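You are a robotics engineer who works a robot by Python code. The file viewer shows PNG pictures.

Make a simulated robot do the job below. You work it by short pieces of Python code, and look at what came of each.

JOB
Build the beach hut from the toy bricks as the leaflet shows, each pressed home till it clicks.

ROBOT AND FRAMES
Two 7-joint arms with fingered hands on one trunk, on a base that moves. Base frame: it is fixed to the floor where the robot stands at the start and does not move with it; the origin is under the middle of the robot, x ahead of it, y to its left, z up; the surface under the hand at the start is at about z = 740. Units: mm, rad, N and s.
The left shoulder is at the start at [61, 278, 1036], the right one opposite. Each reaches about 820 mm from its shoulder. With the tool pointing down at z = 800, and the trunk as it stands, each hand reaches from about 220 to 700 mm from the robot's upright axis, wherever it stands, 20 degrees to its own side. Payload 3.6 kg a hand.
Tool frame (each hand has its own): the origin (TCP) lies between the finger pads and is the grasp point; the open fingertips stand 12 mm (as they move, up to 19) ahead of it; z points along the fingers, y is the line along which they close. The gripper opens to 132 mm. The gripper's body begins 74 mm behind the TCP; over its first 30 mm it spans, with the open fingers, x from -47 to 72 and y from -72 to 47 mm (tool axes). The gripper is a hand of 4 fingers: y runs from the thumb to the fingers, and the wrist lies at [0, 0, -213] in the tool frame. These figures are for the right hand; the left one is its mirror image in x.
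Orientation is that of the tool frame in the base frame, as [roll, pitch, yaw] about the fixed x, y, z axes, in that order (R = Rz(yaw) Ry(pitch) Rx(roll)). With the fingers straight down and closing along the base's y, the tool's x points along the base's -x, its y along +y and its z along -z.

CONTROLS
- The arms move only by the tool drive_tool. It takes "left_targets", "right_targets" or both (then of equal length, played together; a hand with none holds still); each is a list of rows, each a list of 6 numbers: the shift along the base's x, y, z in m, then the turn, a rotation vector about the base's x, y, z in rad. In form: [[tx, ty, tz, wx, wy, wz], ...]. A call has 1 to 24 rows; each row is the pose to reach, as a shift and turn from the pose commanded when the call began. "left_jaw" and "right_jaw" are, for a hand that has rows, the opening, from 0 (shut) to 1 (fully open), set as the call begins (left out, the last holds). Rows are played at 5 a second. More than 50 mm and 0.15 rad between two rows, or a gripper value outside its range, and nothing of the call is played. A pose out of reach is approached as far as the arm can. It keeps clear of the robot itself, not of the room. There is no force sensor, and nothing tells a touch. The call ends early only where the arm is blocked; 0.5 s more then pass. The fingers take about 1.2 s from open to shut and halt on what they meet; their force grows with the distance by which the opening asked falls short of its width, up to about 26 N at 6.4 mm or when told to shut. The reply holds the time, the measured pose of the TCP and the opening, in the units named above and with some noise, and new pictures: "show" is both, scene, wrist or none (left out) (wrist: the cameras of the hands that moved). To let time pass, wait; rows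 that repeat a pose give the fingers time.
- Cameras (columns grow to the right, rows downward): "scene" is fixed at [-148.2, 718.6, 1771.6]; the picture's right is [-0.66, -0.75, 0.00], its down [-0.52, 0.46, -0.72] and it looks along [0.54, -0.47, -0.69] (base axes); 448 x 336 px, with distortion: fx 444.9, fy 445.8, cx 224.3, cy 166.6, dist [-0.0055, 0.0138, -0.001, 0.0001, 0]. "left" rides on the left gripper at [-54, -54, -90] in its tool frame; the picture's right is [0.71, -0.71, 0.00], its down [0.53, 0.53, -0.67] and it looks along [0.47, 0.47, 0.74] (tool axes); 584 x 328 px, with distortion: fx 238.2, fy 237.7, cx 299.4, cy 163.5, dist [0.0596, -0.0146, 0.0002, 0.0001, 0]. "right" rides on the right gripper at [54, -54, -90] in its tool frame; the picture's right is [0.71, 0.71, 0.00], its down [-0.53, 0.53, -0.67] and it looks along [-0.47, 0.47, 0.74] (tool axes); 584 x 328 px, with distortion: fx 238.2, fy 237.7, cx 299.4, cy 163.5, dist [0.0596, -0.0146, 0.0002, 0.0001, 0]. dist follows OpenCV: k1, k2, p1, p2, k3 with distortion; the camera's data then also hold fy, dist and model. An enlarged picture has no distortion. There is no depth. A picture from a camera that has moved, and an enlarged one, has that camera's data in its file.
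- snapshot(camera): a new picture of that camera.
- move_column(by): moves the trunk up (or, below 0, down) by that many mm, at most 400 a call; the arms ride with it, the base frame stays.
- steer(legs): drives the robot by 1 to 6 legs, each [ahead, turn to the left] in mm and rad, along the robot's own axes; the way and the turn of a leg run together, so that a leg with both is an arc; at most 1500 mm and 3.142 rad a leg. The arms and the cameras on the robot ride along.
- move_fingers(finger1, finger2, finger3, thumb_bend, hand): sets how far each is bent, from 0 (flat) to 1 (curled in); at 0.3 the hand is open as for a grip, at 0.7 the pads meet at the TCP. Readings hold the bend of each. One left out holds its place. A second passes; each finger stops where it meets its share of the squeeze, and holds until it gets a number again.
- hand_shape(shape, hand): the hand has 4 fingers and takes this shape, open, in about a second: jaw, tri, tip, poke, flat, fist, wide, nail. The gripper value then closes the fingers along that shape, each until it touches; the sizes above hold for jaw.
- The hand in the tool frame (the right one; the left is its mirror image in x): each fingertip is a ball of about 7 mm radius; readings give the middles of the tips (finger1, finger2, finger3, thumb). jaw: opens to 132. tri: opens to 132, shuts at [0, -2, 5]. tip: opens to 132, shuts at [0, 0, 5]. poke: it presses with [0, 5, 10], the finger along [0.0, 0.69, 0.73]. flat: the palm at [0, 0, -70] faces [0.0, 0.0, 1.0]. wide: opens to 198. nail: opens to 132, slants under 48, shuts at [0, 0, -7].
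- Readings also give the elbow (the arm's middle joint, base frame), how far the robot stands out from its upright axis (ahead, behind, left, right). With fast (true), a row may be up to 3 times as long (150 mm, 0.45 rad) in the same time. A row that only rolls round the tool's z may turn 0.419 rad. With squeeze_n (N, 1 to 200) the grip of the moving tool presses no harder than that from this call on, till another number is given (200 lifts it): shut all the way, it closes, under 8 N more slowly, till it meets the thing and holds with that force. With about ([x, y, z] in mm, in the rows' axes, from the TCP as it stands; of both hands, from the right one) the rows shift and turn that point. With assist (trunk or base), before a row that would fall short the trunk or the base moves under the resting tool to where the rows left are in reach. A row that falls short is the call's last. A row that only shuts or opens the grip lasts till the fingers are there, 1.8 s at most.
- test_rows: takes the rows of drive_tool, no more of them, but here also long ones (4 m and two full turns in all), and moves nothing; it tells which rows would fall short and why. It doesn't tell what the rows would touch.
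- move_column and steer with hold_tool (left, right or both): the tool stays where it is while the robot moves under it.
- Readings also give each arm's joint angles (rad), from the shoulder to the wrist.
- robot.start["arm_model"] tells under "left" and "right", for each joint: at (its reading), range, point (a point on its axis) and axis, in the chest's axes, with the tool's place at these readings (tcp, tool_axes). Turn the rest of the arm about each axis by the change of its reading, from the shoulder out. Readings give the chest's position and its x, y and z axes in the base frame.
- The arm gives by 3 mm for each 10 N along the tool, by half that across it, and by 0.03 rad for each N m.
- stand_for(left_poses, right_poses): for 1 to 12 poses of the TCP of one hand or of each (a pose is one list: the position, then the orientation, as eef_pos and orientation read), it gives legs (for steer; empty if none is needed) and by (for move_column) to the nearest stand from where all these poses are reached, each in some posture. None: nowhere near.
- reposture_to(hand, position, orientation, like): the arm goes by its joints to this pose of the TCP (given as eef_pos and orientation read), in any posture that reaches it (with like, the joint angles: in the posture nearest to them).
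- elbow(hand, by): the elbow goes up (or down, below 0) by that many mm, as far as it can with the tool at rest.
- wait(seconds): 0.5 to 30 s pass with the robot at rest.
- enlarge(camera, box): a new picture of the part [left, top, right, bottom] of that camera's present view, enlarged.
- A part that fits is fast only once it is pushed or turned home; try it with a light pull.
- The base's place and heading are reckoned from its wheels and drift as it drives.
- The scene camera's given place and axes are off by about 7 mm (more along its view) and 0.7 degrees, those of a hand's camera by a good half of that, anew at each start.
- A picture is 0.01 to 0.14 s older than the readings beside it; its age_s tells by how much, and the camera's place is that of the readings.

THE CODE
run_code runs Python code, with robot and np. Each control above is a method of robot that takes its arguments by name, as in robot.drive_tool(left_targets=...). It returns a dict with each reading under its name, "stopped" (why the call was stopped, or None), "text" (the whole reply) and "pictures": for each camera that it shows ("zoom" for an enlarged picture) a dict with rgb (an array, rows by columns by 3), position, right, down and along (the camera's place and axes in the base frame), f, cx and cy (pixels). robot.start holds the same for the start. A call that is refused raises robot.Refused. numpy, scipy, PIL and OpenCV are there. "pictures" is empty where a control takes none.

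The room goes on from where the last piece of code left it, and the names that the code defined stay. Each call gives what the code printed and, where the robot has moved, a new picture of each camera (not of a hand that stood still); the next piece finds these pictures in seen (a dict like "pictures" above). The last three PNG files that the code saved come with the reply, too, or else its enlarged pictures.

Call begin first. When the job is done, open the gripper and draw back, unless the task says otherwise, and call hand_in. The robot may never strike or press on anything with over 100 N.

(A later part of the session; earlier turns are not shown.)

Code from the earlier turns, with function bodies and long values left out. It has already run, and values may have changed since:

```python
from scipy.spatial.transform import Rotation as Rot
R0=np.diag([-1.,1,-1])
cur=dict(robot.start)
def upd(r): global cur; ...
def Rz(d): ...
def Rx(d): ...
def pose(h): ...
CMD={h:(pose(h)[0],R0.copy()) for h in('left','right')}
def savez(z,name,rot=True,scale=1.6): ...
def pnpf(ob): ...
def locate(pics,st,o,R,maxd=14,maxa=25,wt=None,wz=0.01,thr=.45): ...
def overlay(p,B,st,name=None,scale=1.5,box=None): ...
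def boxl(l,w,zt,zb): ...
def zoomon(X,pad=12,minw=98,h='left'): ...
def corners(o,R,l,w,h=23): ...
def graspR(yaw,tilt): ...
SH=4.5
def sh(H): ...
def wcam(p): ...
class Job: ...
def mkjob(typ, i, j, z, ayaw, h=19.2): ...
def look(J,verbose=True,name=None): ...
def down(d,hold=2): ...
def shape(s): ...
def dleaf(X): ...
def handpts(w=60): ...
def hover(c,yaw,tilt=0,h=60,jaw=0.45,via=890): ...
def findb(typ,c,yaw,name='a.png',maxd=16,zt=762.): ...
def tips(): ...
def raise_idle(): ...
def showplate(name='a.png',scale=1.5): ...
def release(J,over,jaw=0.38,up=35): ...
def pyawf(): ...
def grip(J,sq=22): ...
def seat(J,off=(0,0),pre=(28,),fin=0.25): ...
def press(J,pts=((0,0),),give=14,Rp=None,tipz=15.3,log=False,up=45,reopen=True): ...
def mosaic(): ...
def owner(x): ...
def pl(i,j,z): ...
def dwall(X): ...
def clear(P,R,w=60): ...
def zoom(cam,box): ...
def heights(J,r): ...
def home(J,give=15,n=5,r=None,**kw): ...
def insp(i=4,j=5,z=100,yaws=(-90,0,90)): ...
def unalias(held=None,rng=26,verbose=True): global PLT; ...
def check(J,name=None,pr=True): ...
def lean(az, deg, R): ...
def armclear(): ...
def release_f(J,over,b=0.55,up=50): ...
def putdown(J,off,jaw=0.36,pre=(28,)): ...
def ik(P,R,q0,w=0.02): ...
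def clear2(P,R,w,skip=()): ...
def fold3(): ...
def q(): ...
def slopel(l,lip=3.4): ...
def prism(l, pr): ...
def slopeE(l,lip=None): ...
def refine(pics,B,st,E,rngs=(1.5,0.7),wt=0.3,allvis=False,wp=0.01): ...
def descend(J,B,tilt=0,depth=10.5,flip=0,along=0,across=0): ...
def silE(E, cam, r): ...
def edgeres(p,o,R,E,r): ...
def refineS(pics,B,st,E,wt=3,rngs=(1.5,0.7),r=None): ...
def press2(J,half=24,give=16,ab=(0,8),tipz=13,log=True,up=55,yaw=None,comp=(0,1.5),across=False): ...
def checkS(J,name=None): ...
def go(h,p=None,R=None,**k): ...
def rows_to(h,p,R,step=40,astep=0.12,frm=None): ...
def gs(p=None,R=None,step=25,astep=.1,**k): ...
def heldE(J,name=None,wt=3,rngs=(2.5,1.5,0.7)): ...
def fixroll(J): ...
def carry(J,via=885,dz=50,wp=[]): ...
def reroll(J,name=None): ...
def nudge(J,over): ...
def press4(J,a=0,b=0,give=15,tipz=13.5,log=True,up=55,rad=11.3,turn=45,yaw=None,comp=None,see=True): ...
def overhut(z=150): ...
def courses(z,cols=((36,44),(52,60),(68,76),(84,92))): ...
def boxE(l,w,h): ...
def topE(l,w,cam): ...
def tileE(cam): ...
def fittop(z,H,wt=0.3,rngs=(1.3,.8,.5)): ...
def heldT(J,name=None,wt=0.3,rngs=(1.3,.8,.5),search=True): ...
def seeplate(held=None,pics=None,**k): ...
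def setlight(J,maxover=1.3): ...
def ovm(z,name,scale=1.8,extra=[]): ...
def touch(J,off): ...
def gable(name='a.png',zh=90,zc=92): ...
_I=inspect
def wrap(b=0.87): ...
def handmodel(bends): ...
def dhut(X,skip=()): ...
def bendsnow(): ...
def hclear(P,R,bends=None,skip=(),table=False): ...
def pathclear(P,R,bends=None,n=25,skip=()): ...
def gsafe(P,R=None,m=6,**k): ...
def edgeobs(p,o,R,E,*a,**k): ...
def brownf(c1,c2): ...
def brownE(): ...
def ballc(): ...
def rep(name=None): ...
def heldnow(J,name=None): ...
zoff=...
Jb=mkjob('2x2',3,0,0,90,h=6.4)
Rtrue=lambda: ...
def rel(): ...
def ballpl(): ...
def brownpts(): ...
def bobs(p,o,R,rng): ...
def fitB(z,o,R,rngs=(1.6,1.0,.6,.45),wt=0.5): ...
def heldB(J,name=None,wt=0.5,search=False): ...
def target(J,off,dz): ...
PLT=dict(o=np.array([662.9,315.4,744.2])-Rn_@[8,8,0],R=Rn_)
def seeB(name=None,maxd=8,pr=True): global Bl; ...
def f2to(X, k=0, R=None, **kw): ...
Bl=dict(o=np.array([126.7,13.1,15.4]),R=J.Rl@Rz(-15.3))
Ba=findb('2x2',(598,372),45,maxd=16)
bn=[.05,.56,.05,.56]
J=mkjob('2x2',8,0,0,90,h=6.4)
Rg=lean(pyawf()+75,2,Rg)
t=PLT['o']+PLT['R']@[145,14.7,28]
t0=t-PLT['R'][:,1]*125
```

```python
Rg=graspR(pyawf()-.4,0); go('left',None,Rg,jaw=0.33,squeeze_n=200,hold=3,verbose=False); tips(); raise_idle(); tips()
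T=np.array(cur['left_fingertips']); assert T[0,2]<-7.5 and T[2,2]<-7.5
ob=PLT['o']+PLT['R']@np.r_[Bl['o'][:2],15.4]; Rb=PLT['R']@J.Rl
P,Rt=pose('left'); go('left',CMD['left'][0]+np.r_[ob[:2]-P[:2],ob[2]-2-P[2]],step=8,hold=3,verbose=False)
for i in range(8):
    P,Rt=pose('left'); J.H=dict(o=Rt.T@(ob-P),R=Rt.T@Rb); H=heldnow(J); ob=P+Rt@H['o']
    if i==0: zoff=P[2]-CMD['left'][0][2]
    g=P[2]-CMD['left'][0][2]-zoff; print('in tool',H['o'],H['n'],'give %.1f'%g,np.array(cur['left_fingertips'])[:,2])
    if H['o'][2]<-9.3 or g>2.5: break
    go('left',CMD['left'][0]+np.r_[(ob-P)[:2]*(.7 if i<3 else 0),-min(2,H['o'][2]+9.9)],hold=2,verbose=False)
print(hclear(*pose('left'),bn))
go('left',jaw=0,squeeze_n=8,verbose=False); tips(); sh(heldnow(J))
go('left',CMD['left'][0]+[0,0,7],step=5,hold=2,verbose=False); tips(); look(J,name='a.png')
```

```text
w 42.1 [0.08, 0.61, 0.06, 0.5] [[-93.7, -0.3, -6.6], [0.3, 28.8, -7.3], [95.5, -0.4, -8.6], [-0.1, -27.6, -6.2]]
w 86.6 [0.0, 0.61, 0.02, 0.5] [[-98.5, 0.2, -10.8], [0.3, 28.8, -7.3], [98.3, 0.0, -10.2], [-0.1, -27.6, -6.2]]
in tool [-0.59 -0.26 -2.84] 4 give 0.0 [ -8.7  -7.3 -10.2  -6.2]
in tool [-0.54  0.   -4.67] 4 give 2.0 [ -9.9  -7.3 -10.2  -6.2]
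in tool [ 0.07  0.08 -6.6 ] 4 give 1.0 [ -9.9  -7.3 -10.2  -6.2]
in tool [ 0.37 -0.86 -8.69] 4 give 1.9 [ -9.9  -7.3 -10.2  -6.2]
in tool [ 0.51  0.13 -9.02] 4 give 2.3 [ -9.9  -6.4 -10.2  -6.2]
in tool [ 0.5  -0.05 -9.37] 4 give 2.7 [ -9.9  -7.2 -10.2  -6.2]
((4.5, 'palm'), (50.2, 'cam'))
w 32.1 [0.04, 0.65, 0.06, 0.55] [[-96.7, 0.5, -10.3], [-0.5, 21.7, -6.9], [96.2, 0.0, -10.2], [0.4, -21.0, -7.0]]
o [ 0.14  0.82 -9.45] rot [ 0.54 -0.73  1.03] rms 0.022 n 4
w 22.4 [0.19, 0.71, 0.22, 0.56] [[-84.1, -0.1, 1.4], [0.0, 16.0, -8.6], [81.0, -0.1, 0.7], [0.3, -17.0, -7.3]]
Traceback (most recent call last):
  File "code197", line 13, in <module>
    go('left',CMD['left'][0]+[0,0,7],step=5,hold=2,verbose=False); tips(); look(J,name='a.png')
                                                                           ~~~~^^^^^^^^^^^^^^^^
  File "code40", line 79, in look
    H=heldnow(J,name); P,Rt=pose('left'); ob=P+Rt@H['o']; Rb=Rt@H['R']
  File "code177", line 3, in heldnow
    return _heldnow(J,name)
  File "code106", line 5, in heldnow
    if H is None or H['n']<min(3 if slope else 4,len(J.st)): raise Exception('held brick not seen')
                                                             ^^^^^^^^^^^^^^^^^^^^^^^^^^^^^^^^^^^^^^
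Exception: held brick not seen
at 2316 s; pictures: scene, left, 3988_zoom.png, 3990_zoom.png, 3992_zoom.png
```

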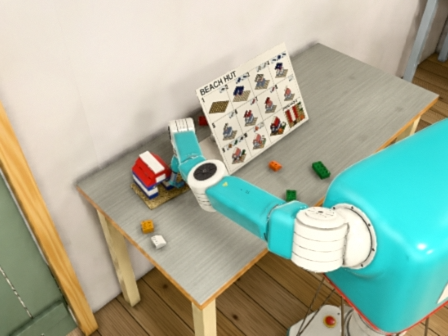

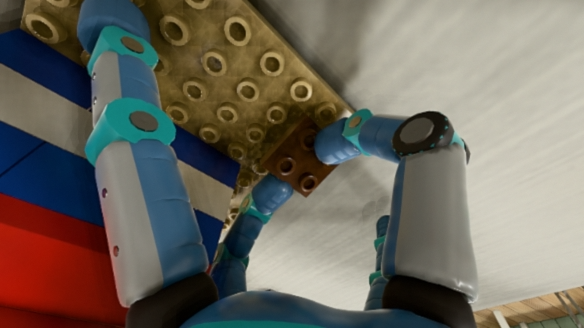

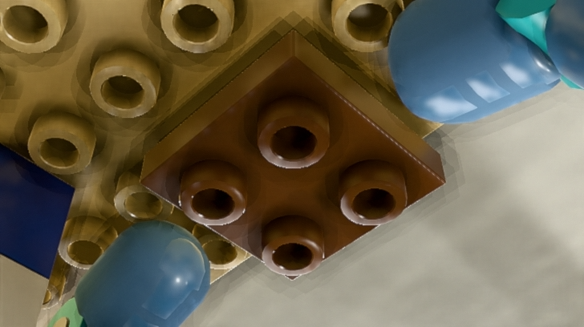

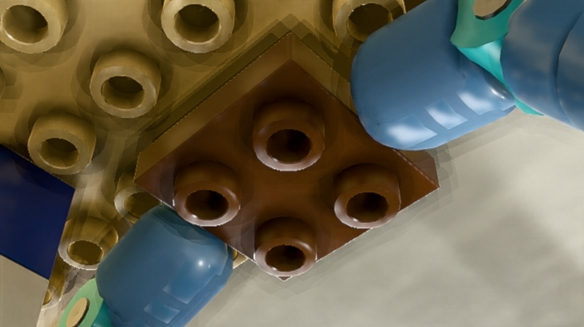

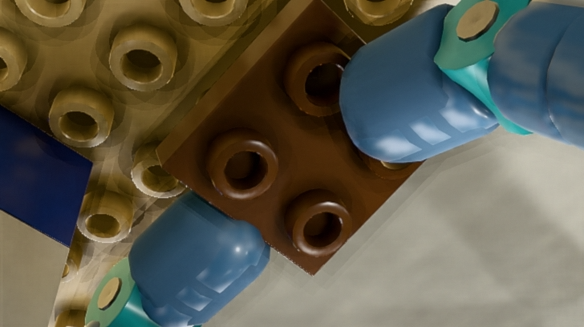

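```python
seeplate(held=(ob,Rb,36,36,11)); ob=PLT['o']+PLT['R']@np.r_[Bl['o'][:2],17]
z=wcam(zoomon(corners(ob,Rb,44,44,11),pad=4))
for r0 in (0,12,-12,20,-20):
    B=locate([z],J.st,ob,Rb@Rx(r0),9,20,wt=.05,thr=.4)
    if B: print(r0,PLT['R'].T@(B['o']-PLT['o']),np.degrees(Rot.from_matrix(J.Rl.T@PLT['R'].T@B['R']).as_rotvec()),B['n'],B['rms'])
savez(z,'a.png',scale=1.8); print(ballpl(),PLT['o'],pyawf())
```

```text
0 [147.17  14.03  17.04] [0.56 4.72 0.57] 2 1.7399372011464539e-07
12 [148.83  15.55  16.2 ] [23.95  0.33 -2.52] 3 2.927699033803804e-05
-12 [145.4   13.2   17.22] [-10.62   7.94   3.1 ] 2 3.3364382098294167e-06
20 [148.84  15.56  16.22] [23.98  0.32 -2.53] 3 1.0831845869028704e-05
[array([127.85,  15.86,  20.45]), array([160.85,  15.31,  19.25])] [652.16 323.66 744.64] -3.3331081091588715
at 2316 s; pictures: a.png
```

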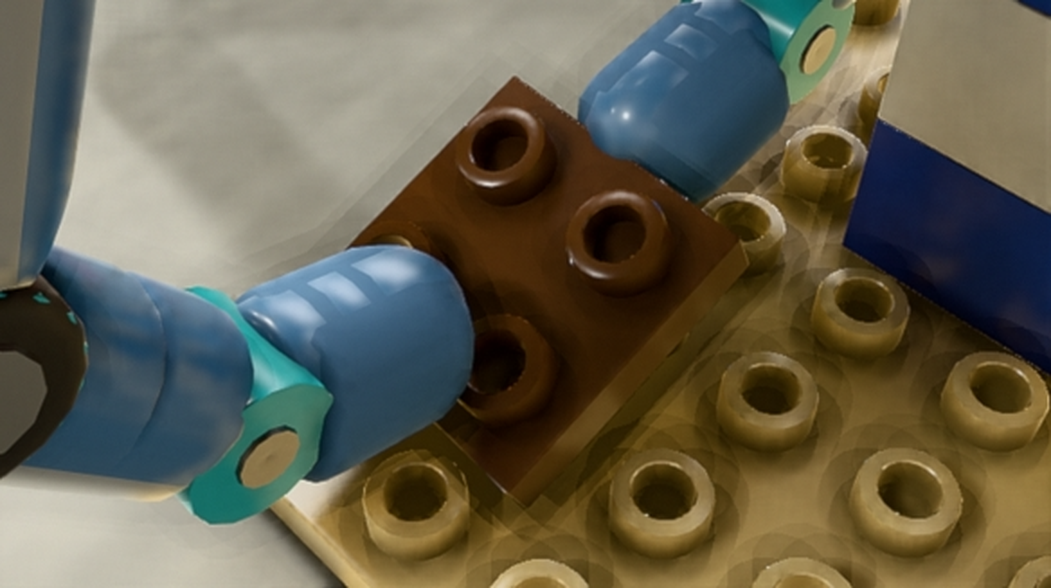

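```python
go('left',CMD['left'][0]+[0,0,-1.5],hold=1,verbose=False)
go('left',jaw=0.36,hold=3,squeeze_n=200,verbose=False); tips(); raise_idle()
Bl=dict(o=np.array([146,15,15.4]),R=J.Rl.copy()); seeB('a.png')
```

```text
w 48.6 [0.1, 0.59, 0.05, 0.48] [[-91.3, -0.2, -3.5], [-0.4, 29.5, -6.7], [96.2, 0.9, -8.7], [-0.3, -30.2, -6.6]]
piece [146.33  16.7   15.35] [ 0.06  0.18 -5.04] n 4 plate [653.14 324.66 743.71] -3.3 balls [114.    16.24  16.92] [173.7   15.7   16.89]
at 2319 s; pictures: scene, left, a.png
```

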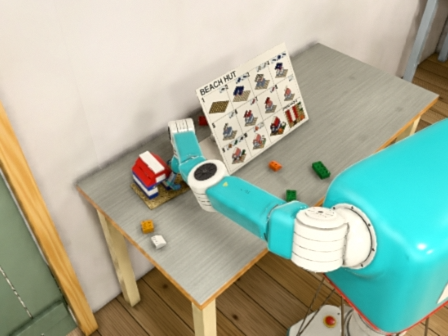

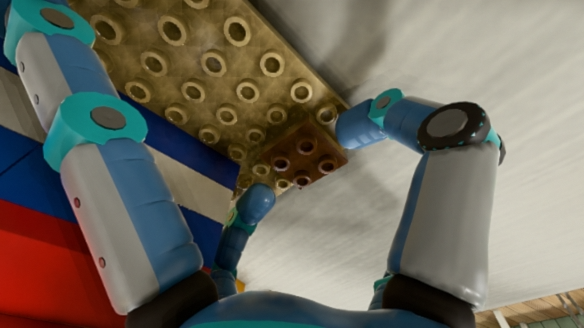

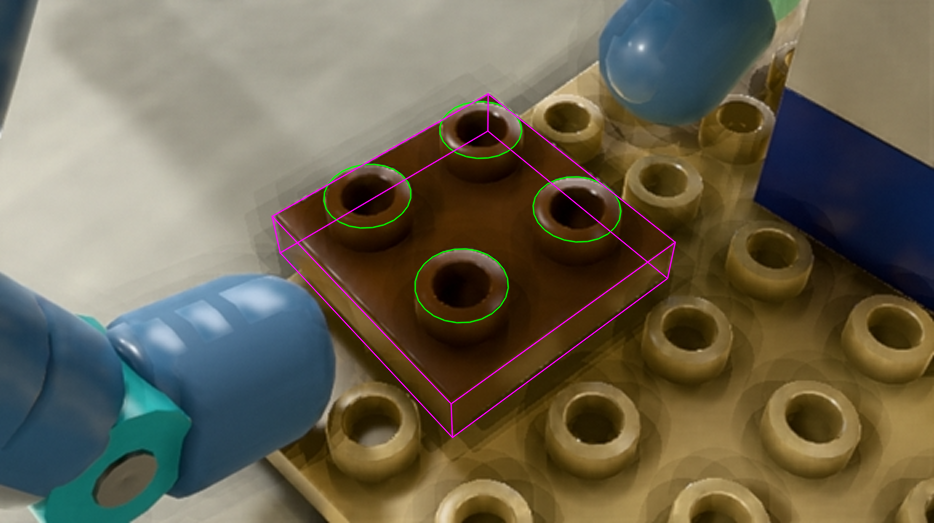

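```python
raise_idle(); tips(); T=np.array(cur['left_fingertips']); assert T[0,2]<-7.5 and T[2,2]<-7.5
def f2to(X,k=0,**kw):
    d=PLT['R']@(np.array(X,float)-ballpl()[k]); c=pathclear(CMD['left'][0]+d,CMD['left'][1],bends=BN[0],n=6); assert c[0][0]>2.5 and c[1][0]>5,c
    go('left',CMD['left'][0]+d,verbose=False,**{'hold':2,'step':4,**kw}); return c
BN=[[.05,.55,.05,.55]]
f2to([119,16.5,15]); seeB()
f2to([122,16.5,14]); seeB()
for x in (125,127.5,129.5):
    f2to([x,16.5,13.8]); seeB('a.png')
    if Bl['o'][0]>151.3: break
```

```text
w 90.3 [0.0, 0.59, 0.0, 0.48] [[-99.5, 0.2, -12.9], [-0.4, 29.5, -6.7], [99.3, 0.2, -12.6], [-0.3, -30.2, -6.6]]
piece [146.31  16.6   15.27] [ 0.22  0.16 -5.2 ] n 4 plate [653.44 323.39 743.6 ] -3.3 balls [119.3   16.65  15.53] [178.99  16.1   15.49]
piece [146.4   16.7   15.29] [ 0.22  0.11 -5.19] n 4 plate [653.8  323.9  744.72] -3.3 balls [122.18  15.89  14.05] [181.88  15.32  13.91]
piece [147.05  16.74  15.34] [ 0.15  0.   -5.23] n 4 plate [652.79 324.85 744.46] -3.3 balls [125.08  16.73  13.87] [184.78  16.17  13.84]
piece [149.12  17.01  15.42] [-0.17 -0.04 -4.49] n 4 plate [653.61 324.02 743.5 ] -3.3 balls [127.34  16.95  14.1 ] [187.04  16.4   14.06]
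piece [150.92  16.83  15.38] [-0.04 -0.27 -3.45] n 4 plate [653.75 323.42 744.  ] -3.3 balls [129.08  16.29  13.08] [188.77  15.7   12.99]
at 2324 s; pictures: scene, left, a.png
```

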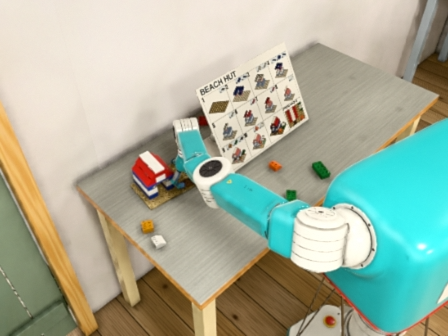

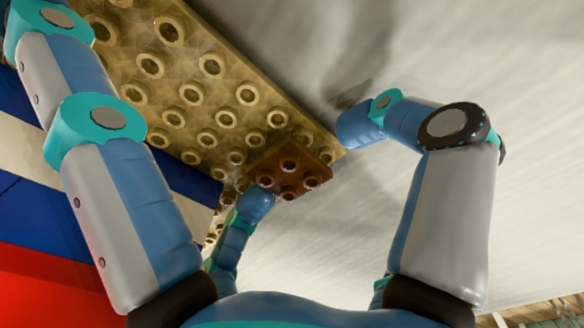

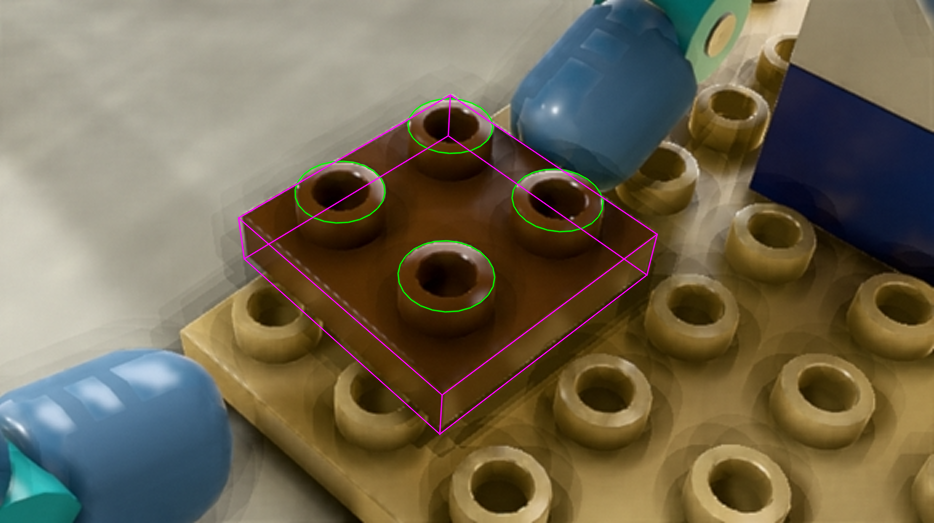

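```python
ob=PLT['o']+PLT['R']@np.r_[Bl['o'][:2],15.4]; Rb=PLT['R']@Bl['R']; Rg=graspR(pyawf()-3.3,0)
P,Rt=pose('left'); go('left',CMD['left'][0]+np.r_[ob[:2]-P[:2],1.5],Rg,step=4,hold=2,verbose=False); go('left',jaw=0.32,hold=2,verbose=False); raise_idle(); tips()
for i in range(8):
    P,Rt=pose('left'); J.H=dict(o=Rt.T@(ob-P),R=Rt.T@Rb); H=heldnow(J); ob=P+Rt@H['o']; Rb=Rt@H['R']
    if i==0: zoff=P[2]-CMD['left'][0][2]
    g=P[2]-CMD['left'][0][2]-zoff; print('in tool',H['o'],H['n'],'give %.1f'%g,np.array(cur['left_fingertips'])[:,2])
    if (H['o'][2]<-9.2 and i>0) or g>2.5: break
    go('left',CMD['left'][0]+np.r_[(ob-P)[:2]*(.7 if i<2 else 0),-np.clip(H['o'][2]+9.7,0,1.5)],hold=2,verbose=False)
go('left',jaw=0,squeeze_n=8,verbose=False,hold=3); tips(); sh(heldnow(J))
for i in range(5):
    go('left',CMD['left'][0]+[0,0,1.4],hold=3,verbose=False); tips(); sh(heldnow(J,'a.png'))
    if abs(np.degrees(Rot.from_matrix(J.H['R']@R0).as_rotvec()[0]))>9: break
```

```text
w 88.0 [0.0, 0.61, 0.0, 0.5] [[-98.7, -0.1, -12.6], [-0.5, 26.7, -7.5], [100.3, 0.0, -12.6], [0.3, -27.6, -7.3]]
in tool [-0.2   0.46 -7.82] 4 give 0.0 [-12.6  -7.5 -12.6  -7.3]
in tool [-0.4   0.   -8.72] 4 give 1.0 [-12.6  -7.5 -12.6  -7.3]
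in tool [-0.04 -0.08 -9.6 ] 4 give 1.2 [-12.6  -7.5 -12.6  -7.3]
w 28.0 [0.13, 0.68, 0.18, 0.55] [[-89.9, -0.8, -4.5], [0.1, 19.8, -7.1], [84.0, 0.1, -0.1], [0.2, -19.9, -7.9]]
o [ 0.38 -0.76 -9.34] rot [-4.41  0.56  0.35] rms 0.007 n 4
w 27.8 [0.14, 0.68, 0.26, 0.55] [[-89.2, 0.6, -1.9], [0.2, 19.6, -8.1], [76.8, 0.0, 4.2], [0.2, -19.9, -7.9]]
o [ 0.26 -0.95 -8.85] rot [-6.37  0.51 -0.07] rms 0.014 n 4
w 26.7 [0.15, 0.68, 0.26, 0.55] [[-87.8, 0.1, -2.0], [0.3, 19.7, -7.2], [76.8, 0.0, 4.2], [-0.1, -20.3, -6.6]]
o [ 0.25 -0.95 -8.43] rot [-6.88  0.15 -0.19] rms 0.008 n 4
w 26.6 [0.15, 0.68, 0.26, 0.55] [[-87.8, 0.1, -2.0], [0.3, 19.7, -7.2], [76.8, 0.0, 4.2], [-0.1, -20.3, -6.6]]
o [ 0.36 -0.87 -8.18] rot [-7.4   0.15  0.03] rms 0.025 n 4
w 26.5 [0.19, 0.67, 0.26, 0.55] [[-84.1, 0.3, -0.4], [0.3, 19.7, -7.2], [76.8, 0.0, 4.2], [-0.1, -20.3, -6.6]]
o [ 0.21 -0.73 -8.18] rot [-5.4  -0.47 -0.09] rms 0.012 n 4
w 25.5 [0.23, 0.68, 0.26, 0.55] [[-80.2, -0.2, 0.9], [-0.2, 19.4, -6.7], [76.8, 0.0, 4.2], [-0.1, -20.3, -6.6]]
o [ 0.35 -1.08 -7.88] rot [-6.79 -0.46 -0.01] rms 0.024 n 4
at 2336 s; pictures: scene, left, a.png
```

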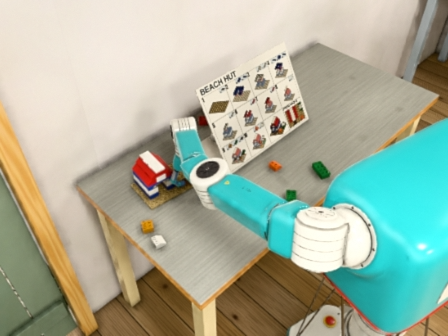

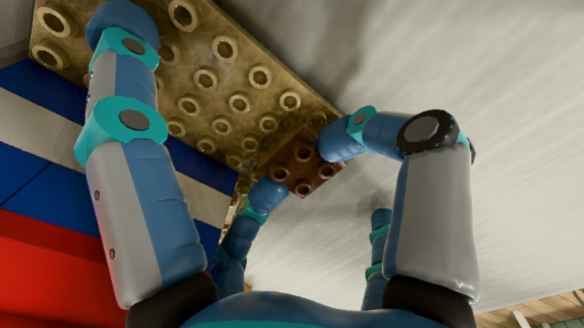

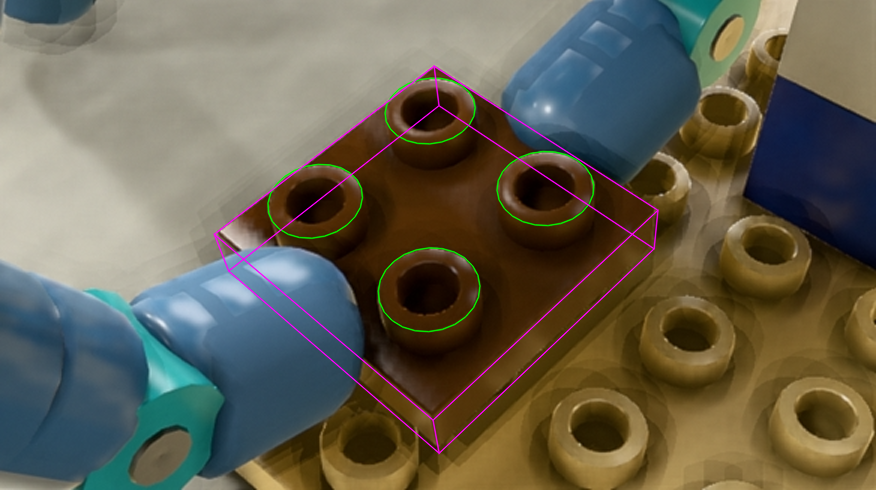

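```python
go('left',CMD['left'][0]+[0,0,5],hold=1,step=3,verbose=False); raise_idle(); tips()
gs(CMD['left'][0]+[0,0,14],step=5); raise_idle(); tips(); sh(heldnow(J))
bn=[.15,.62,.15,.62]
def mv(P,R=None,m=4,**k):
    R=CMD['left'][1] if R is None else R; c=pathclear(P,R,bn); print(c); assert min(c)[0]>m,c; gs(P,R,**k)
mv([535,190,790],step=14)
Rbt=Rz(-12.7); P,Rt=pose('left'); Rg=Rbt@(Rt@J.H['R']).T@CMD['left'][1]
tgt=Ba['o']+[0,0,10.9+16]-Rg@J.H['o']; print(tgt)
mv([545,372,tgt[2]+4],Rg,step=16); mv(tgt,Rg,step=12,hold=2); q(); tips(); sh(heldnow(J,'a.png'))
```

```text
w 77.6 [0.11, 0.67, 0.16, 0.55] [[-89.5, -0.3, -3.5], [-0.2, 19.9, -6.3], [84.8, -0.8, -0.4], [-0.1, -20.3, -6.6]]
w 72.2 [0.17, 0.67, 0.16, 0.55] [[-84.9, 0.0, -0.3], [-0.2, 19.9, -6.3], [85.0, 0.8, 0.3], [-0.1, -20.3, -6.6]]
o [ 0.35 -0.7  -7.53] rot [-5.5  -0.63 -0.14] rms 0.018 n 4
((6.1, 'f2'), (34.0, 'cam'))
[602.08 370.26 780.69]
((47.5, 'f1'), (98.5, 'cam'))
((36.8, 'cam'), (211.7, 'f1'))
q [0.927, 1.028, -0.885, 1.124, -1.702, 1.435, -1.428] [333.7, 471.6, 1034.6]
w 71.3 [0.17, 0.67, 0.16, 0.55] [[-83.5, 0.5, -0.1], [-0.2, 19.9, -6.3], [84.6, -0.1, -0.9], [-0.1, -20.3, -6.6]]
o [ 0.26 -0.84 -7.49] rot [-5.57 -0.61 -0.34] rms 0.022 n 4
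at 2349 s; pictures: scene, left, a.png
```

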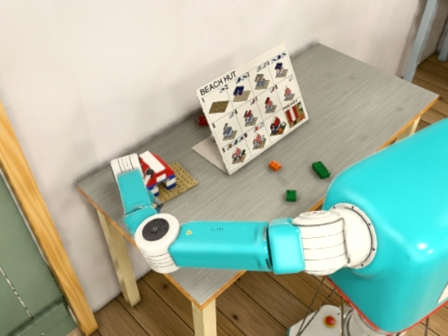

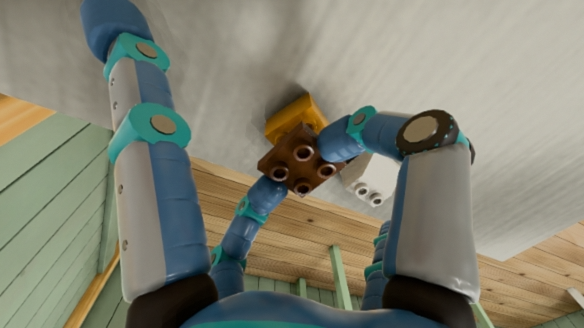

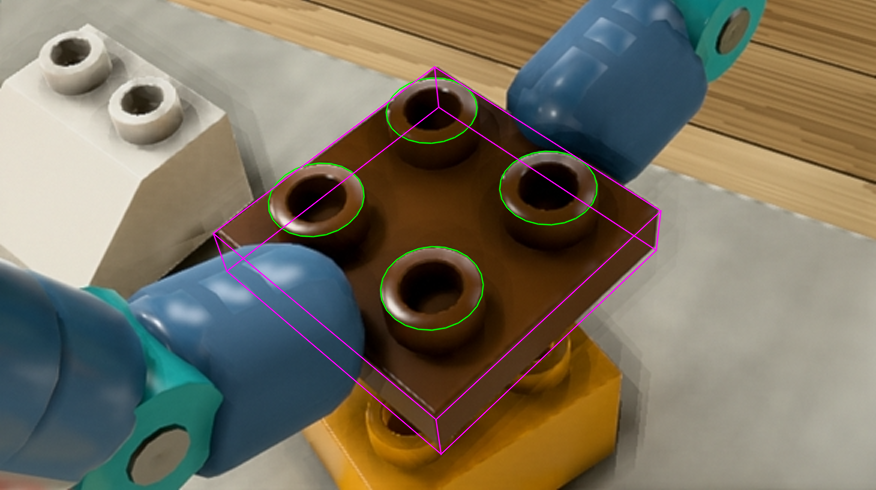

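```python
Rbt=Rz(-38.5); P,Rt=pose('left'); Rg=Rbt@(Rt@J.H['R']).T@CMD['left'][1]
tgt=Ba['o']+[0,0,10.9+14]-Rg@J.H['o']; mv(tgt,Rg,astep=.06,hold=2); sh(heldnow(J))
v=wcam(zoomon(corners(Ba['o'],Ba['R'],40,40,24),pad=4)); overlay(v,Ba,J.st,'b.png',scale=1.3,box=boxl(31.7,31.7,-SH,-SH-19.2))
for dz in (6,2.5,0.6):
    P,Rt=pose('left'); ob=P+Rt@J.H['o']; go('left',CMD['left'][0]+Ba['o']+[0,0,10.9+dz]-ob,step=3,hold=2,verbose=False); sh(heldnow(J)); P,Rt=pose('left'); print(P+Rt@J.H['o']-Ba['o'],P-CMD['left'][0])
heldnow(J,'a.png');
```

```text
((9.2, 'f1'), (211.7, 'f1'))
o [ 0.36 -0.85 -7.36] rot [-6.07 -0.83  0.07] rms 0.011 n 4
o [ 0.46 -0.73 -7.2 ] rot [-6.21 -0.7   0.  ] rms 0.009 n 4
[ 0.02 -1.14 17.18] [ 1.51 -1.11 -1.57]
o [ 0.26 -0.9  -7.49] rot [-6.1  -0.75  0.04] rms 0.017 n 4
[-0.22  0.72 12.08] [ 1.23 -0.15 -3.19]
o [ 0.46 -0.72 -7.19] rot [-6.23 -0.68  0.01] rms 0.011 n 4
[-0.38  0.77 11.77] [ 0.91  0.37 -2.6 ]
at 2355 s; pictures: scene, left, b.png, a.png
```

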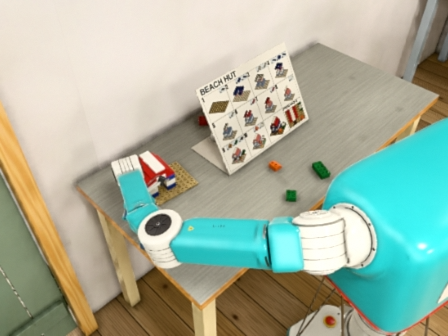

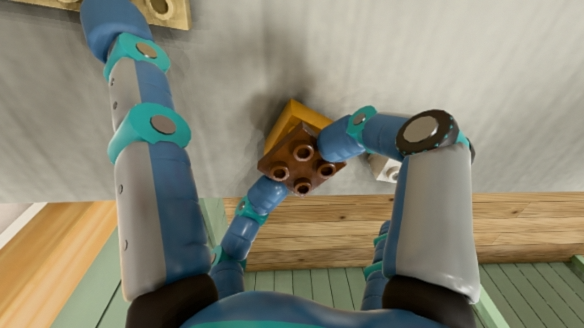

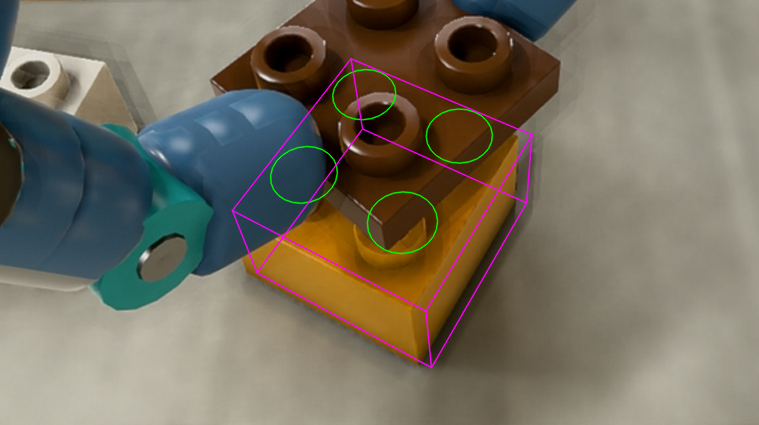

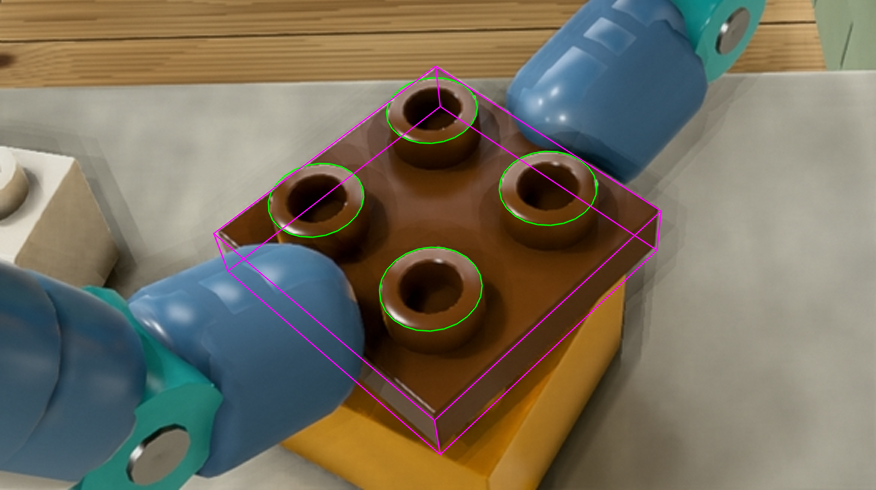

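```python
down(0.8); sh(heldnow(J))
go('left',jaw=0.36,hold=3,squeeze_n=200,verbose=False); tips()
go('left',CMD['left'][0]+[0,0,20],step=6,hold=2,verbose=False)
ob=Ba['o']+[0,0,11.5]; Bb=findb('2x2',ob[:2],-38.5,zt=ob[2],maxd=7,name='b.png'); z=wcam(zoomon(corners(ob,Bb['R'],44,44),pad=4)); Bt_=locate([z],J.st,Bb['o'],Bb['R'],4,4,wt=.1); print(Bt_['o'],np.degrees(Rot.from_matrix(Bt_['R']).as_rotvec()))
bn=[.05,.55,.05,.55]; mv([560,372,850])
shape('tip'); go('left',jaw=0.45,hold=1,verbose=False); wrap()
for i in range(2): upd(robot.move_fingers(hand='left',finger1=.87,finger3=1,finger2=0.56,thumb_bend=0.56))
tips()
Rg=graspR(Bb['yaw'],-28); print(gsafe(Bb['o']+[0,0,40]-Rg@[0,0,5],Rg)); print(gsafe(Bb['o']+[0,0,10]-Rg@[0,0,5],Rg,step=10,hold=3)); q()
J=Jb; J.lean=True; P,Rt=pose('left'); J.H=dict(o=Rt.T@(Bb['o']-P),R=Rt.T@Bb['R']); heldB(J,search=True); rep('a.png')
```

```text
o [ 0.47 -0.71 -7.17] rot [-6.21 -0.73  0.04] rms 0.011 n 4
w 48.5 [0.06, 0.59, 0.05, 0.48] [[-95.7, 0.6, -8.8], [0.6, 29.9, -6.1], [96.1, 0.1, -8.6], [0.1, -31.4, -6.1]]
2x2 [600.61 369.3  771.54] yaw -38.8 n 4 0.01
[600.57 369.39 771.44] [  0.24  -0.1  -38.88]
((2.4, 'f1'), (226.1, 'f1'))
Traceback (most recent call last):
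  File "code204", line 5, in <module>
    bn=[.05,.55,.05,.55]; mv([560,372,850])
                          ~~^^^^^^^^^^^^^^^
  File "code202", line 5, in mv
    R=CMD['left'][1] if R is None else R; c=pathclear(P,R,bn); print(c); assert min(c)[0]>m,c; gs(P,R,**k)
                                                                                ^^^^^^^^^^^
AssertionError: ((2.4, 'f1'), (226.1, 'f1'))
at 2359 s; pictures: scene, left, b.png
```

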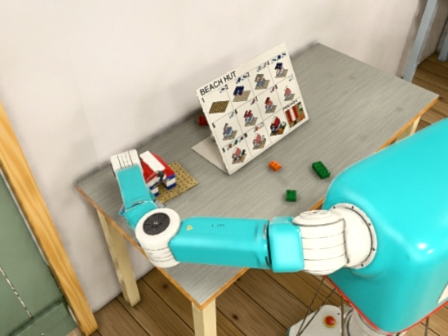

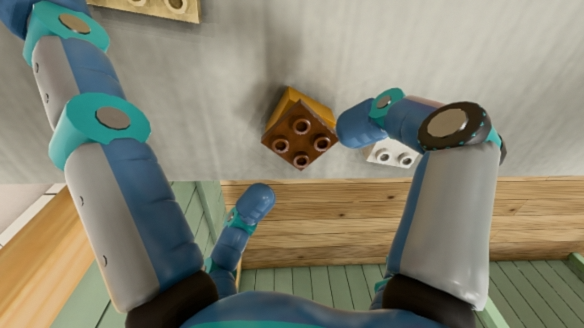

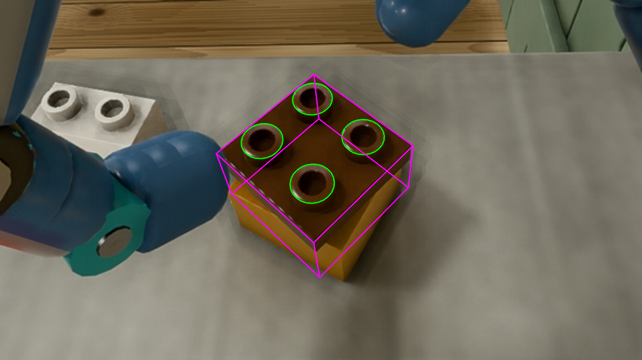

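```python
mv(CMD['left'][0]+[-25,12,12],m=1,step=10); mv([555,375,850])
shape('tip'); go('left',jaw=0.45,hold=1,verbose=False); wrap()
for i in range(2): upd(robot.move_fingers(hand='left',finger1=.87,finger3=1,finger2=0.56,thumb_bend=0.56))
tips()
Rg=graspR(Bb['yaw'],-28); print(gsafe(Bb['o']+[0,0,40]-Rg@[0,0,5],Rg)); print(gsafe(Bb['o']+[0,0,10]-Rg@[0,0,5],Rg,step=10,hold=3)); q()
J=Jb; J.lean=True; P,Rt=pose('left'); J.H=dict(o=Rt.T@(Bb['o']-P),R=Rt.T@Bb['R']); heldB(J,search=True); rep('a.png')
```

```text
((2.4, 'f1'), (226.1, 'f1'))
((30.2, 'f1'), (250.4, 'f1'))
w 27.9 [0.85, 0.52, 1.0, 0.52] [[11.1, -0.5, -15.2], [0.3, 36.3, 4.9], [-16.9, -0.2, -39.1], [0.2, -35.9, 4.8]]
w 23.0 [0.85, 0.56, 1.0, 0.56] [[11.1, -0.5, -15.2], [0.5, 30.3, 4.8], [-16.9, -0.2, -39.1], [-0.3, -30.1, 4.7]]
((101.1, 'f2'), (262.4, 'cam'))
((97.4, 'f1'), (272.2, 'cam'))
q [0.586, 1.241, -0.698, 1.511, -1.688, 0.922, -1.826] [257.3, 537.3, 1030.7]
piece-ball [ 0.5  -0.64 -8.29] rot [  0.52  -0.09 -39.03] ob [602.   369.77 769.79] 155 168 {0: (72, 0.0), 1: (24, 0.02), 2: (18, 0.01), 3: (11, 0.01), 4: (13, 0.0), 5: (30, 0.03)}
at 2378 s; pictures: scene, left, a.png
```

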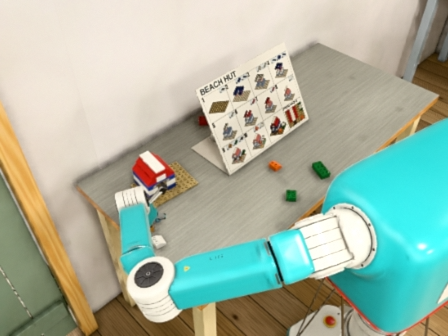

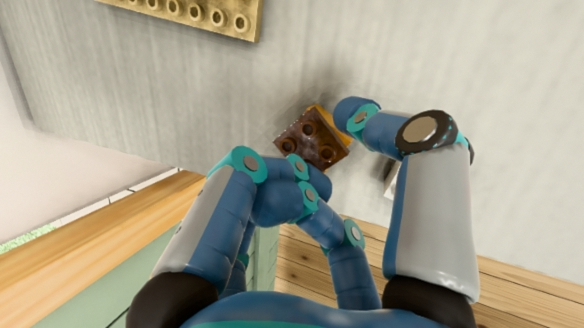

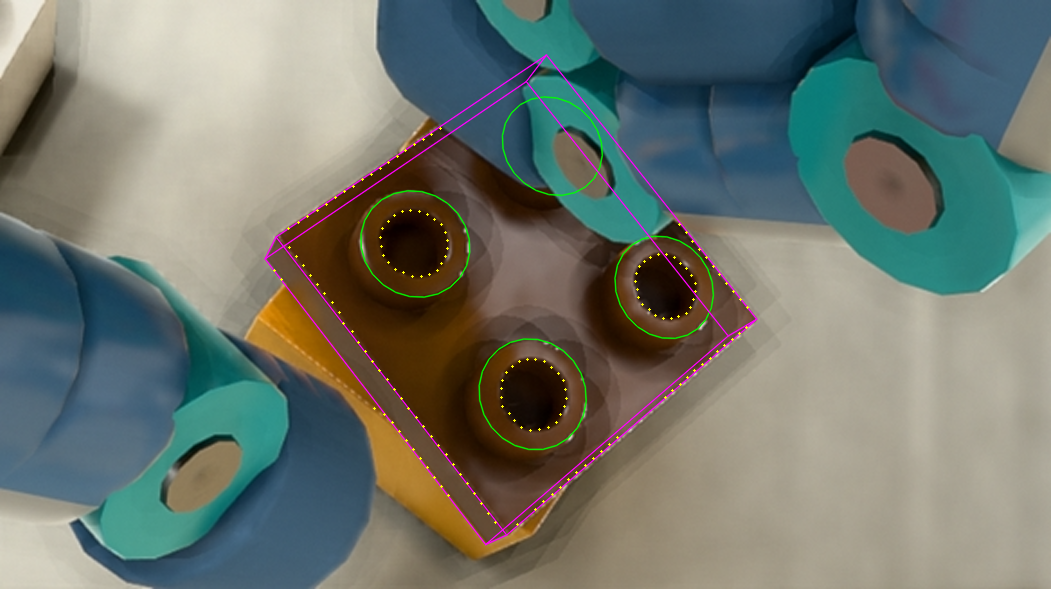

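```python
upd(robot.drive_tool(left_targets=[[0]*6],squeeze_n=12))
def rel():
    P,Rt=pose('left'); H=heldB(J,wt=1); T=np.array(cur['left_fingertips']); return Rt@(H['o']-[0,(T[1,1]+T[3,1])/2,(T[1,2]+T[3,2])/2])
av=Bb['R'][:,0]*1.5
for want in (-1,4,6.5,6.5,6.5):
    d=rel(); m_=d-av-[0,0,want]
    if want==6.5 and np.abs(m_).max()<0.6: break
    go('left',CMD['left'][0]+m_*[.8,.8,.9],hold=3,verbose=False,step=4); J.H['o']=J.H['o']-pose('left')[1].T@m_
    print(want,d,'->',rel(),J.H['n'],np.array(cur['left_fingertips'])[[1,3]].ravel())
for b in (0.585,0.60,0.625):
    upd(robot.move_fingers(hand='left',finger2=b,thumb_bend=b)); tips(); print(rel(),J.H['n'])
rep('a.png')
go('left',CMD['left'][0]+[0,0,6],hold=3,verbose=False,step=3); tips(); print(rel()); rep('b.png')
```

```text
-1 [ 0.52 -0.78 -8.57] -> [ 1.02 -0.6  -2.48] 141 [  0.5  30.3   4.8  -0.3 -30.1   4.7]
4 [ 1.02 -0.62 -2.47] -> [ 1.37 -1.44  3.48] 130 [  0.5  30.3   4.8  -0.3 -30.1   4.7]
6.5 [ 1.39 -1.44  3.54] -> [ 0.53 -1.19  6.97] 104 [  0.5  30.3   4.8  -0.3 -30.1   4.7]
6.5 [ 0.53 -1.2   7.  ] -> [ 0.76 -0.21  6.52] 108 [  0.5  30.3   4.8  -0.3 -30.1   4.7]
6.5 [ 0.76 -0.23  6.53] -> [ 1.1  -0.98  6.38] 111 [  0.5  30.3   4.8  -0.3 -30.1   4.7]
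w 20.1 [0.85, 0.58, 1.0, 0.58] [[11.1, -0.5, -15.2], [0.2, 27.2, 4.8], [-16.9, -0.2, -39.1], [0.6, -26.0, 5.1]]
[ 0.7  -1.23  6.57] 107
w 18.1 [0.85, 0.6, 1.0, 0.6] [[11.1, -0.5, -15.2], [-0.9, 23.4, 5.6], [-16.9, -0.2, -39.1], [0.1, -23.3, 5.4]]
[ 0.84 -0.63  7.02] 107
w 14.3 [0.85, 0.61, 1.0, 0.62] [[11.1, -0.5, -15.2], [-0.4, 21.9, 5.8], [-16.9, -0.2, -39.1], [0.4, -18.6, 3.4]]
[1.77 0.21 6.78] 91
piece-ball [2.65 1.62 7.07] rot [ -1.12   0.5  -40.35] ob [603.95 373.23 771.45] 97 102 {0: (36, -0.0), 1: (29, 0.01), 2: (6, 0.01), 4: (8, 0.01), 5: (23, 0.03)}
w 13.6 [0.85, 0.6, 1.0, 0.62] [[11.1, -0.5, -15.2], [-0.4, 21.9, 5.8], [-16.9, -0.2, -39.1], [-0.4, -18.7, 3.9]]
[2.01 0.47 6.94]
piece-ball [2.97 1.77 7.03] rot [ -1.03   1.5  -40.46] ob [605.17 371.29 778.01] 89 95 {0: (33, 0.0), 1: (30, 0.0), 2: (6, -0.0), 4: (3, -0.1), 5: (23, 0.0)}
at 2387 s; pictures: scene, left, a.png, b.png
```

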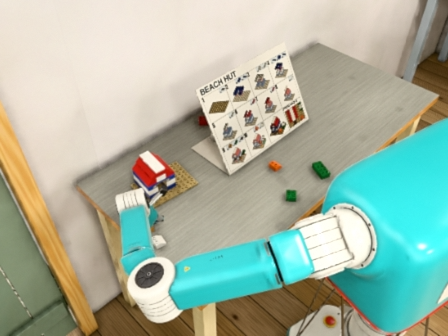

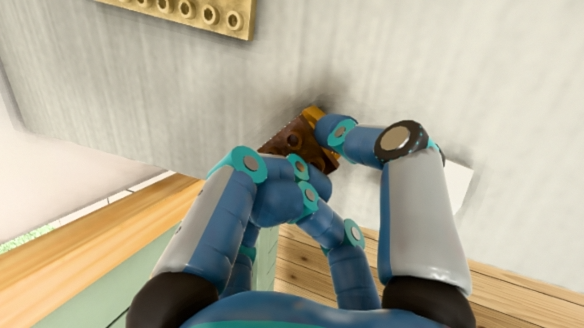

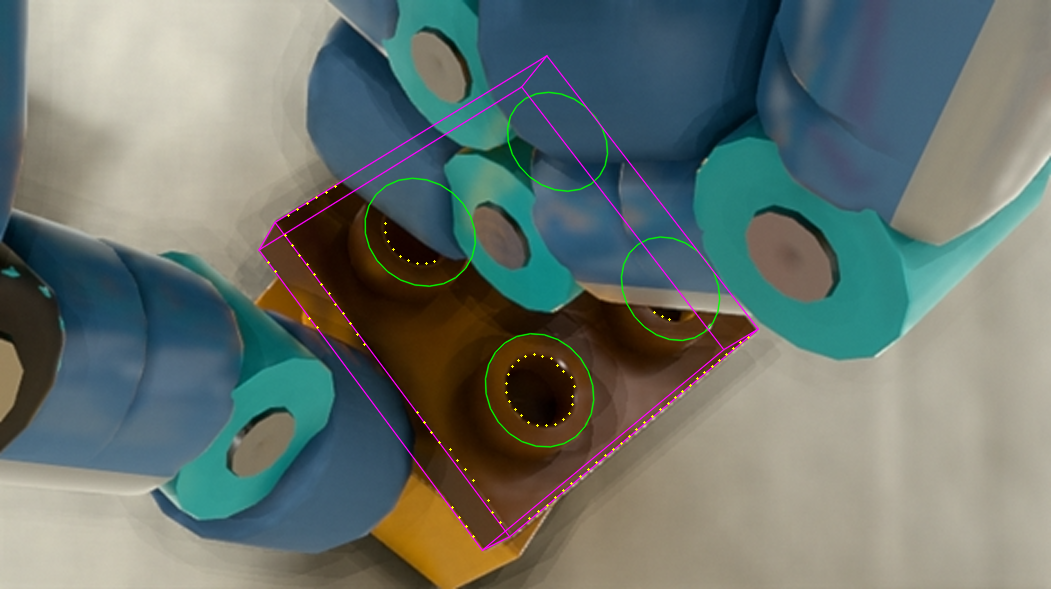

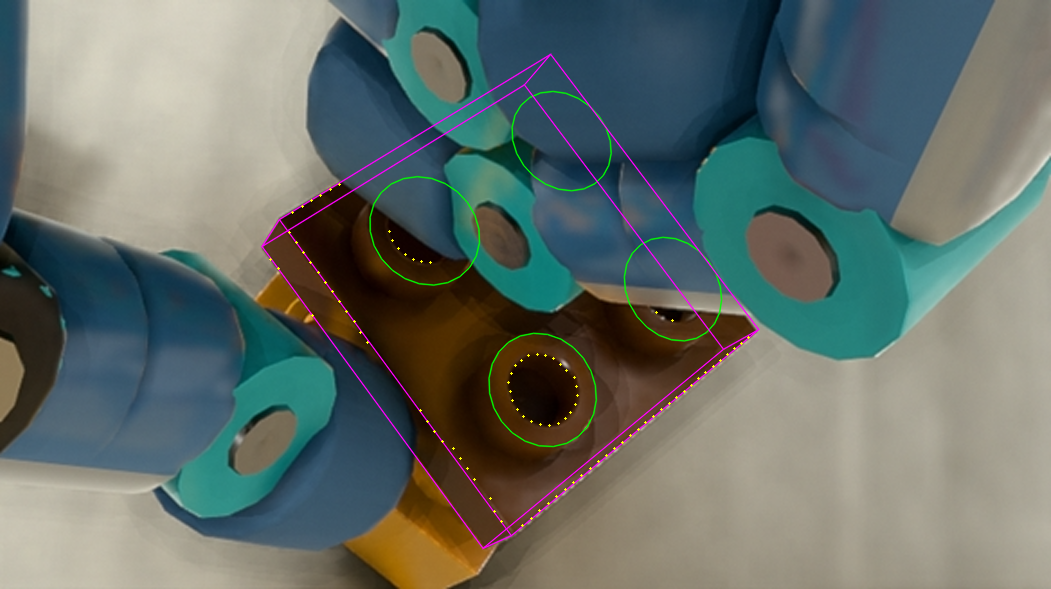

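```python
gsafe(CMD['left'][0]+[0,0,8],step=5); gsafe([605,320,781],step=8); print(rel(),J.H['n'])
t1,Rg=target(J,(0,-25),20); print(gsafe(t1,Rg,step=8,astep=.05,hold=2)); q(); tips(); print(rel(),J.H['n'])
unalias(); look(J,name='a.png'); showplate('b.png'); print(hclear(*target(J,(0,0),7)))
```

```text
[2.   0.44 7.03] 96
((35.2, 'th'), (127.5, 'cam'))
q [0.784, 0.888, -0.812, 1.562, -2.403, 1.227, -0.693] [320.7, 451.1, 982.9]
w 13.6 [0.85, 0.6, 1.0, 0.62] [[11.1, -0.5, -15.2], [-0.4, 21.9, 5.8], [-16.9, -0.2, -39.1], [-0.4, -18.7, 3.9]]
[1.37 0.66 8.51] 62
plate shift [0.81 1.84] votes 12 next 12
e [  0.4  -24.26  22.62] er [ 3.86  0.07 -2.46] | hand [-5.39  2.41 -2.16] 63 0.05 | plate [654.82 322.17 744.6 ] 17 0.06 | give [ 2.99  1.19 -0.51]
((9.9, 'f1'), (118.3, 'cam'))
at 2395 s; pictures: scene, left, a.png, b.png
```

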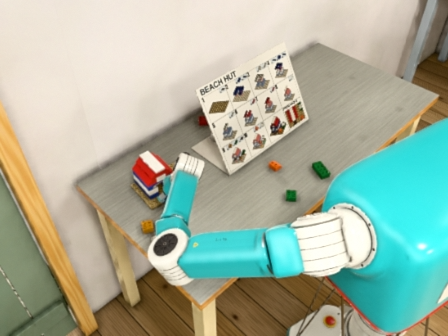

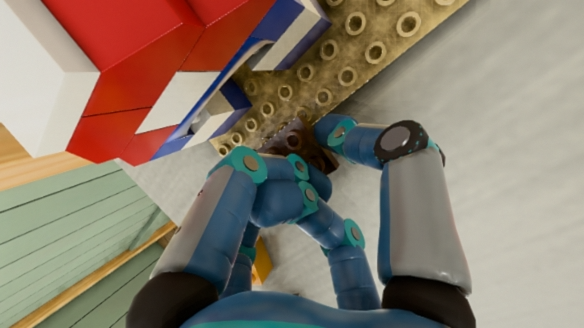

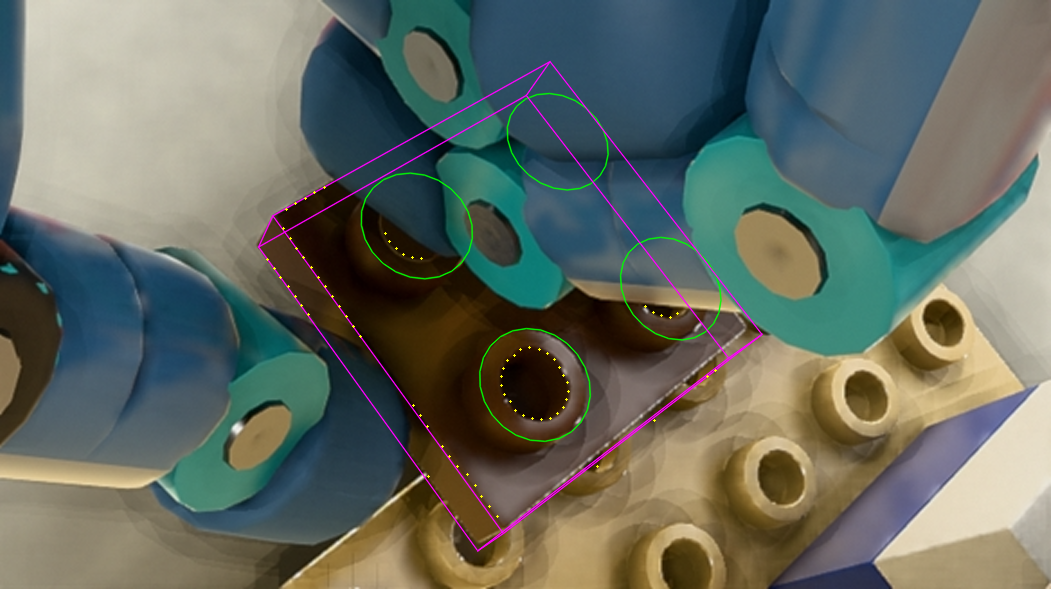

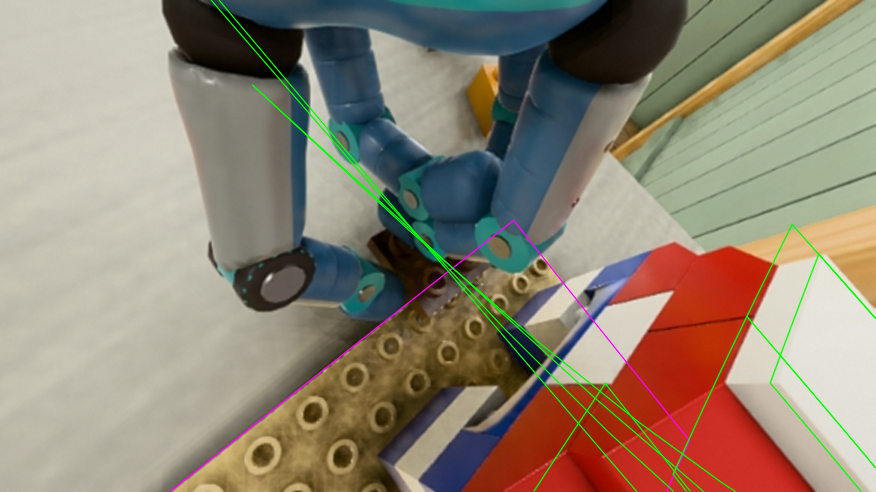

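```python
src=_I.getsource(bobs).replace("fing=(c[:,2]>c[:,0]*1.0)&(c[:,2]>25)","fing=((c[:,2]>c[:,0]*1.12)|(c[:,1]>c[:,0]*1.12))&(c[:,2]>25)").replace("if (c[:,1]>0.85*c[:,0]+8).any() or c[1,0]>140: continue","if c[1,0]>140 or (K[i]==0 and c[1,0]>100): continue").replace("elif not(c[0,0]>1.25*c[0,1] or c[1,0]>1.25*c[1,1]) or c[3,0]>1.45*c[3,1]: continue","elif (K[i]!=1 and not(c[0,0]>1.25*c[0,1] or c[1,0]>1.25*c[1,1])) or c[3,0]>1.45*c[3,1] or (K[i]==1 and c[0,1]>1.35*c[0,2] and c[0,0]<1.25*c[0,1]): continue")
exec(src)
P,Rt=pose('left'); J.H=dict(o=np.array([-4.6,3.2,-0.8]),R=Rt.T@PLT['R']@J.Rl)
for i in range(4): look(J,name='a.png'); print(J.H['by'])
print(rel())
```

```text
e [ -0.43 -25.23  20.6 ] er [ 0.27 -0.77 -0.42] | hand [-4.19  3.35 -0.52] 83 0.05 | plate [654.82 322.17 744.6 ] 17 0.06 | give [ 2.99  1.19 -0.51]
{0: (36, -0.0), 1: (12, 0.03), 2: (6, 0.01), 4: (10, -0.02), 5: (25, -0.0)}
e [ -0.4  -25.25  20.68] er [-0.01 -0.73 -0.3 ] | hand [-4.25  3.31 -0.58] 83 0.05 | plate [654.82 322.17 744.6 ] 17 0.06 | give [ 2.99  1.19 -0.51]
{0: (36, 0.0), 1: (12, 0.03), 2: (6, 0.0), 4: (9, -0.0), 5: (24, -0.01)}
e [ -0.41 -25.25  20.67] er [-0.01 -0.72 -0.29] | hand [-4.25  3.31 -0.58] 82 0.05 | plate [654.82 322.17 744.6 ] 17 0.06 | give [ 2.99  1.19 -0.51]
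{0: (36, 0.01), 1: (12, 0.03), 2: (6, 0.0), 4: (9, -0.0), 5: (23, -0.0)}
e [ -0.42 -25.25  20.65] er [-0.01 -0.75 -0.29] | hand [-4.23  3.33 -0.56] 83 0.05 | plate [654.82 322.17 744.6 ] 17 0.06 | give [ 2.99  1.19 -0.51]
{0: (36, 0.01), 1: (13, 0.05), 2: (6, 0.0), 4: (9, -0.01), 5: (24, -0.01)}
[1.16 1.52 6.83]
at 2395 s; pictures: a.png
```

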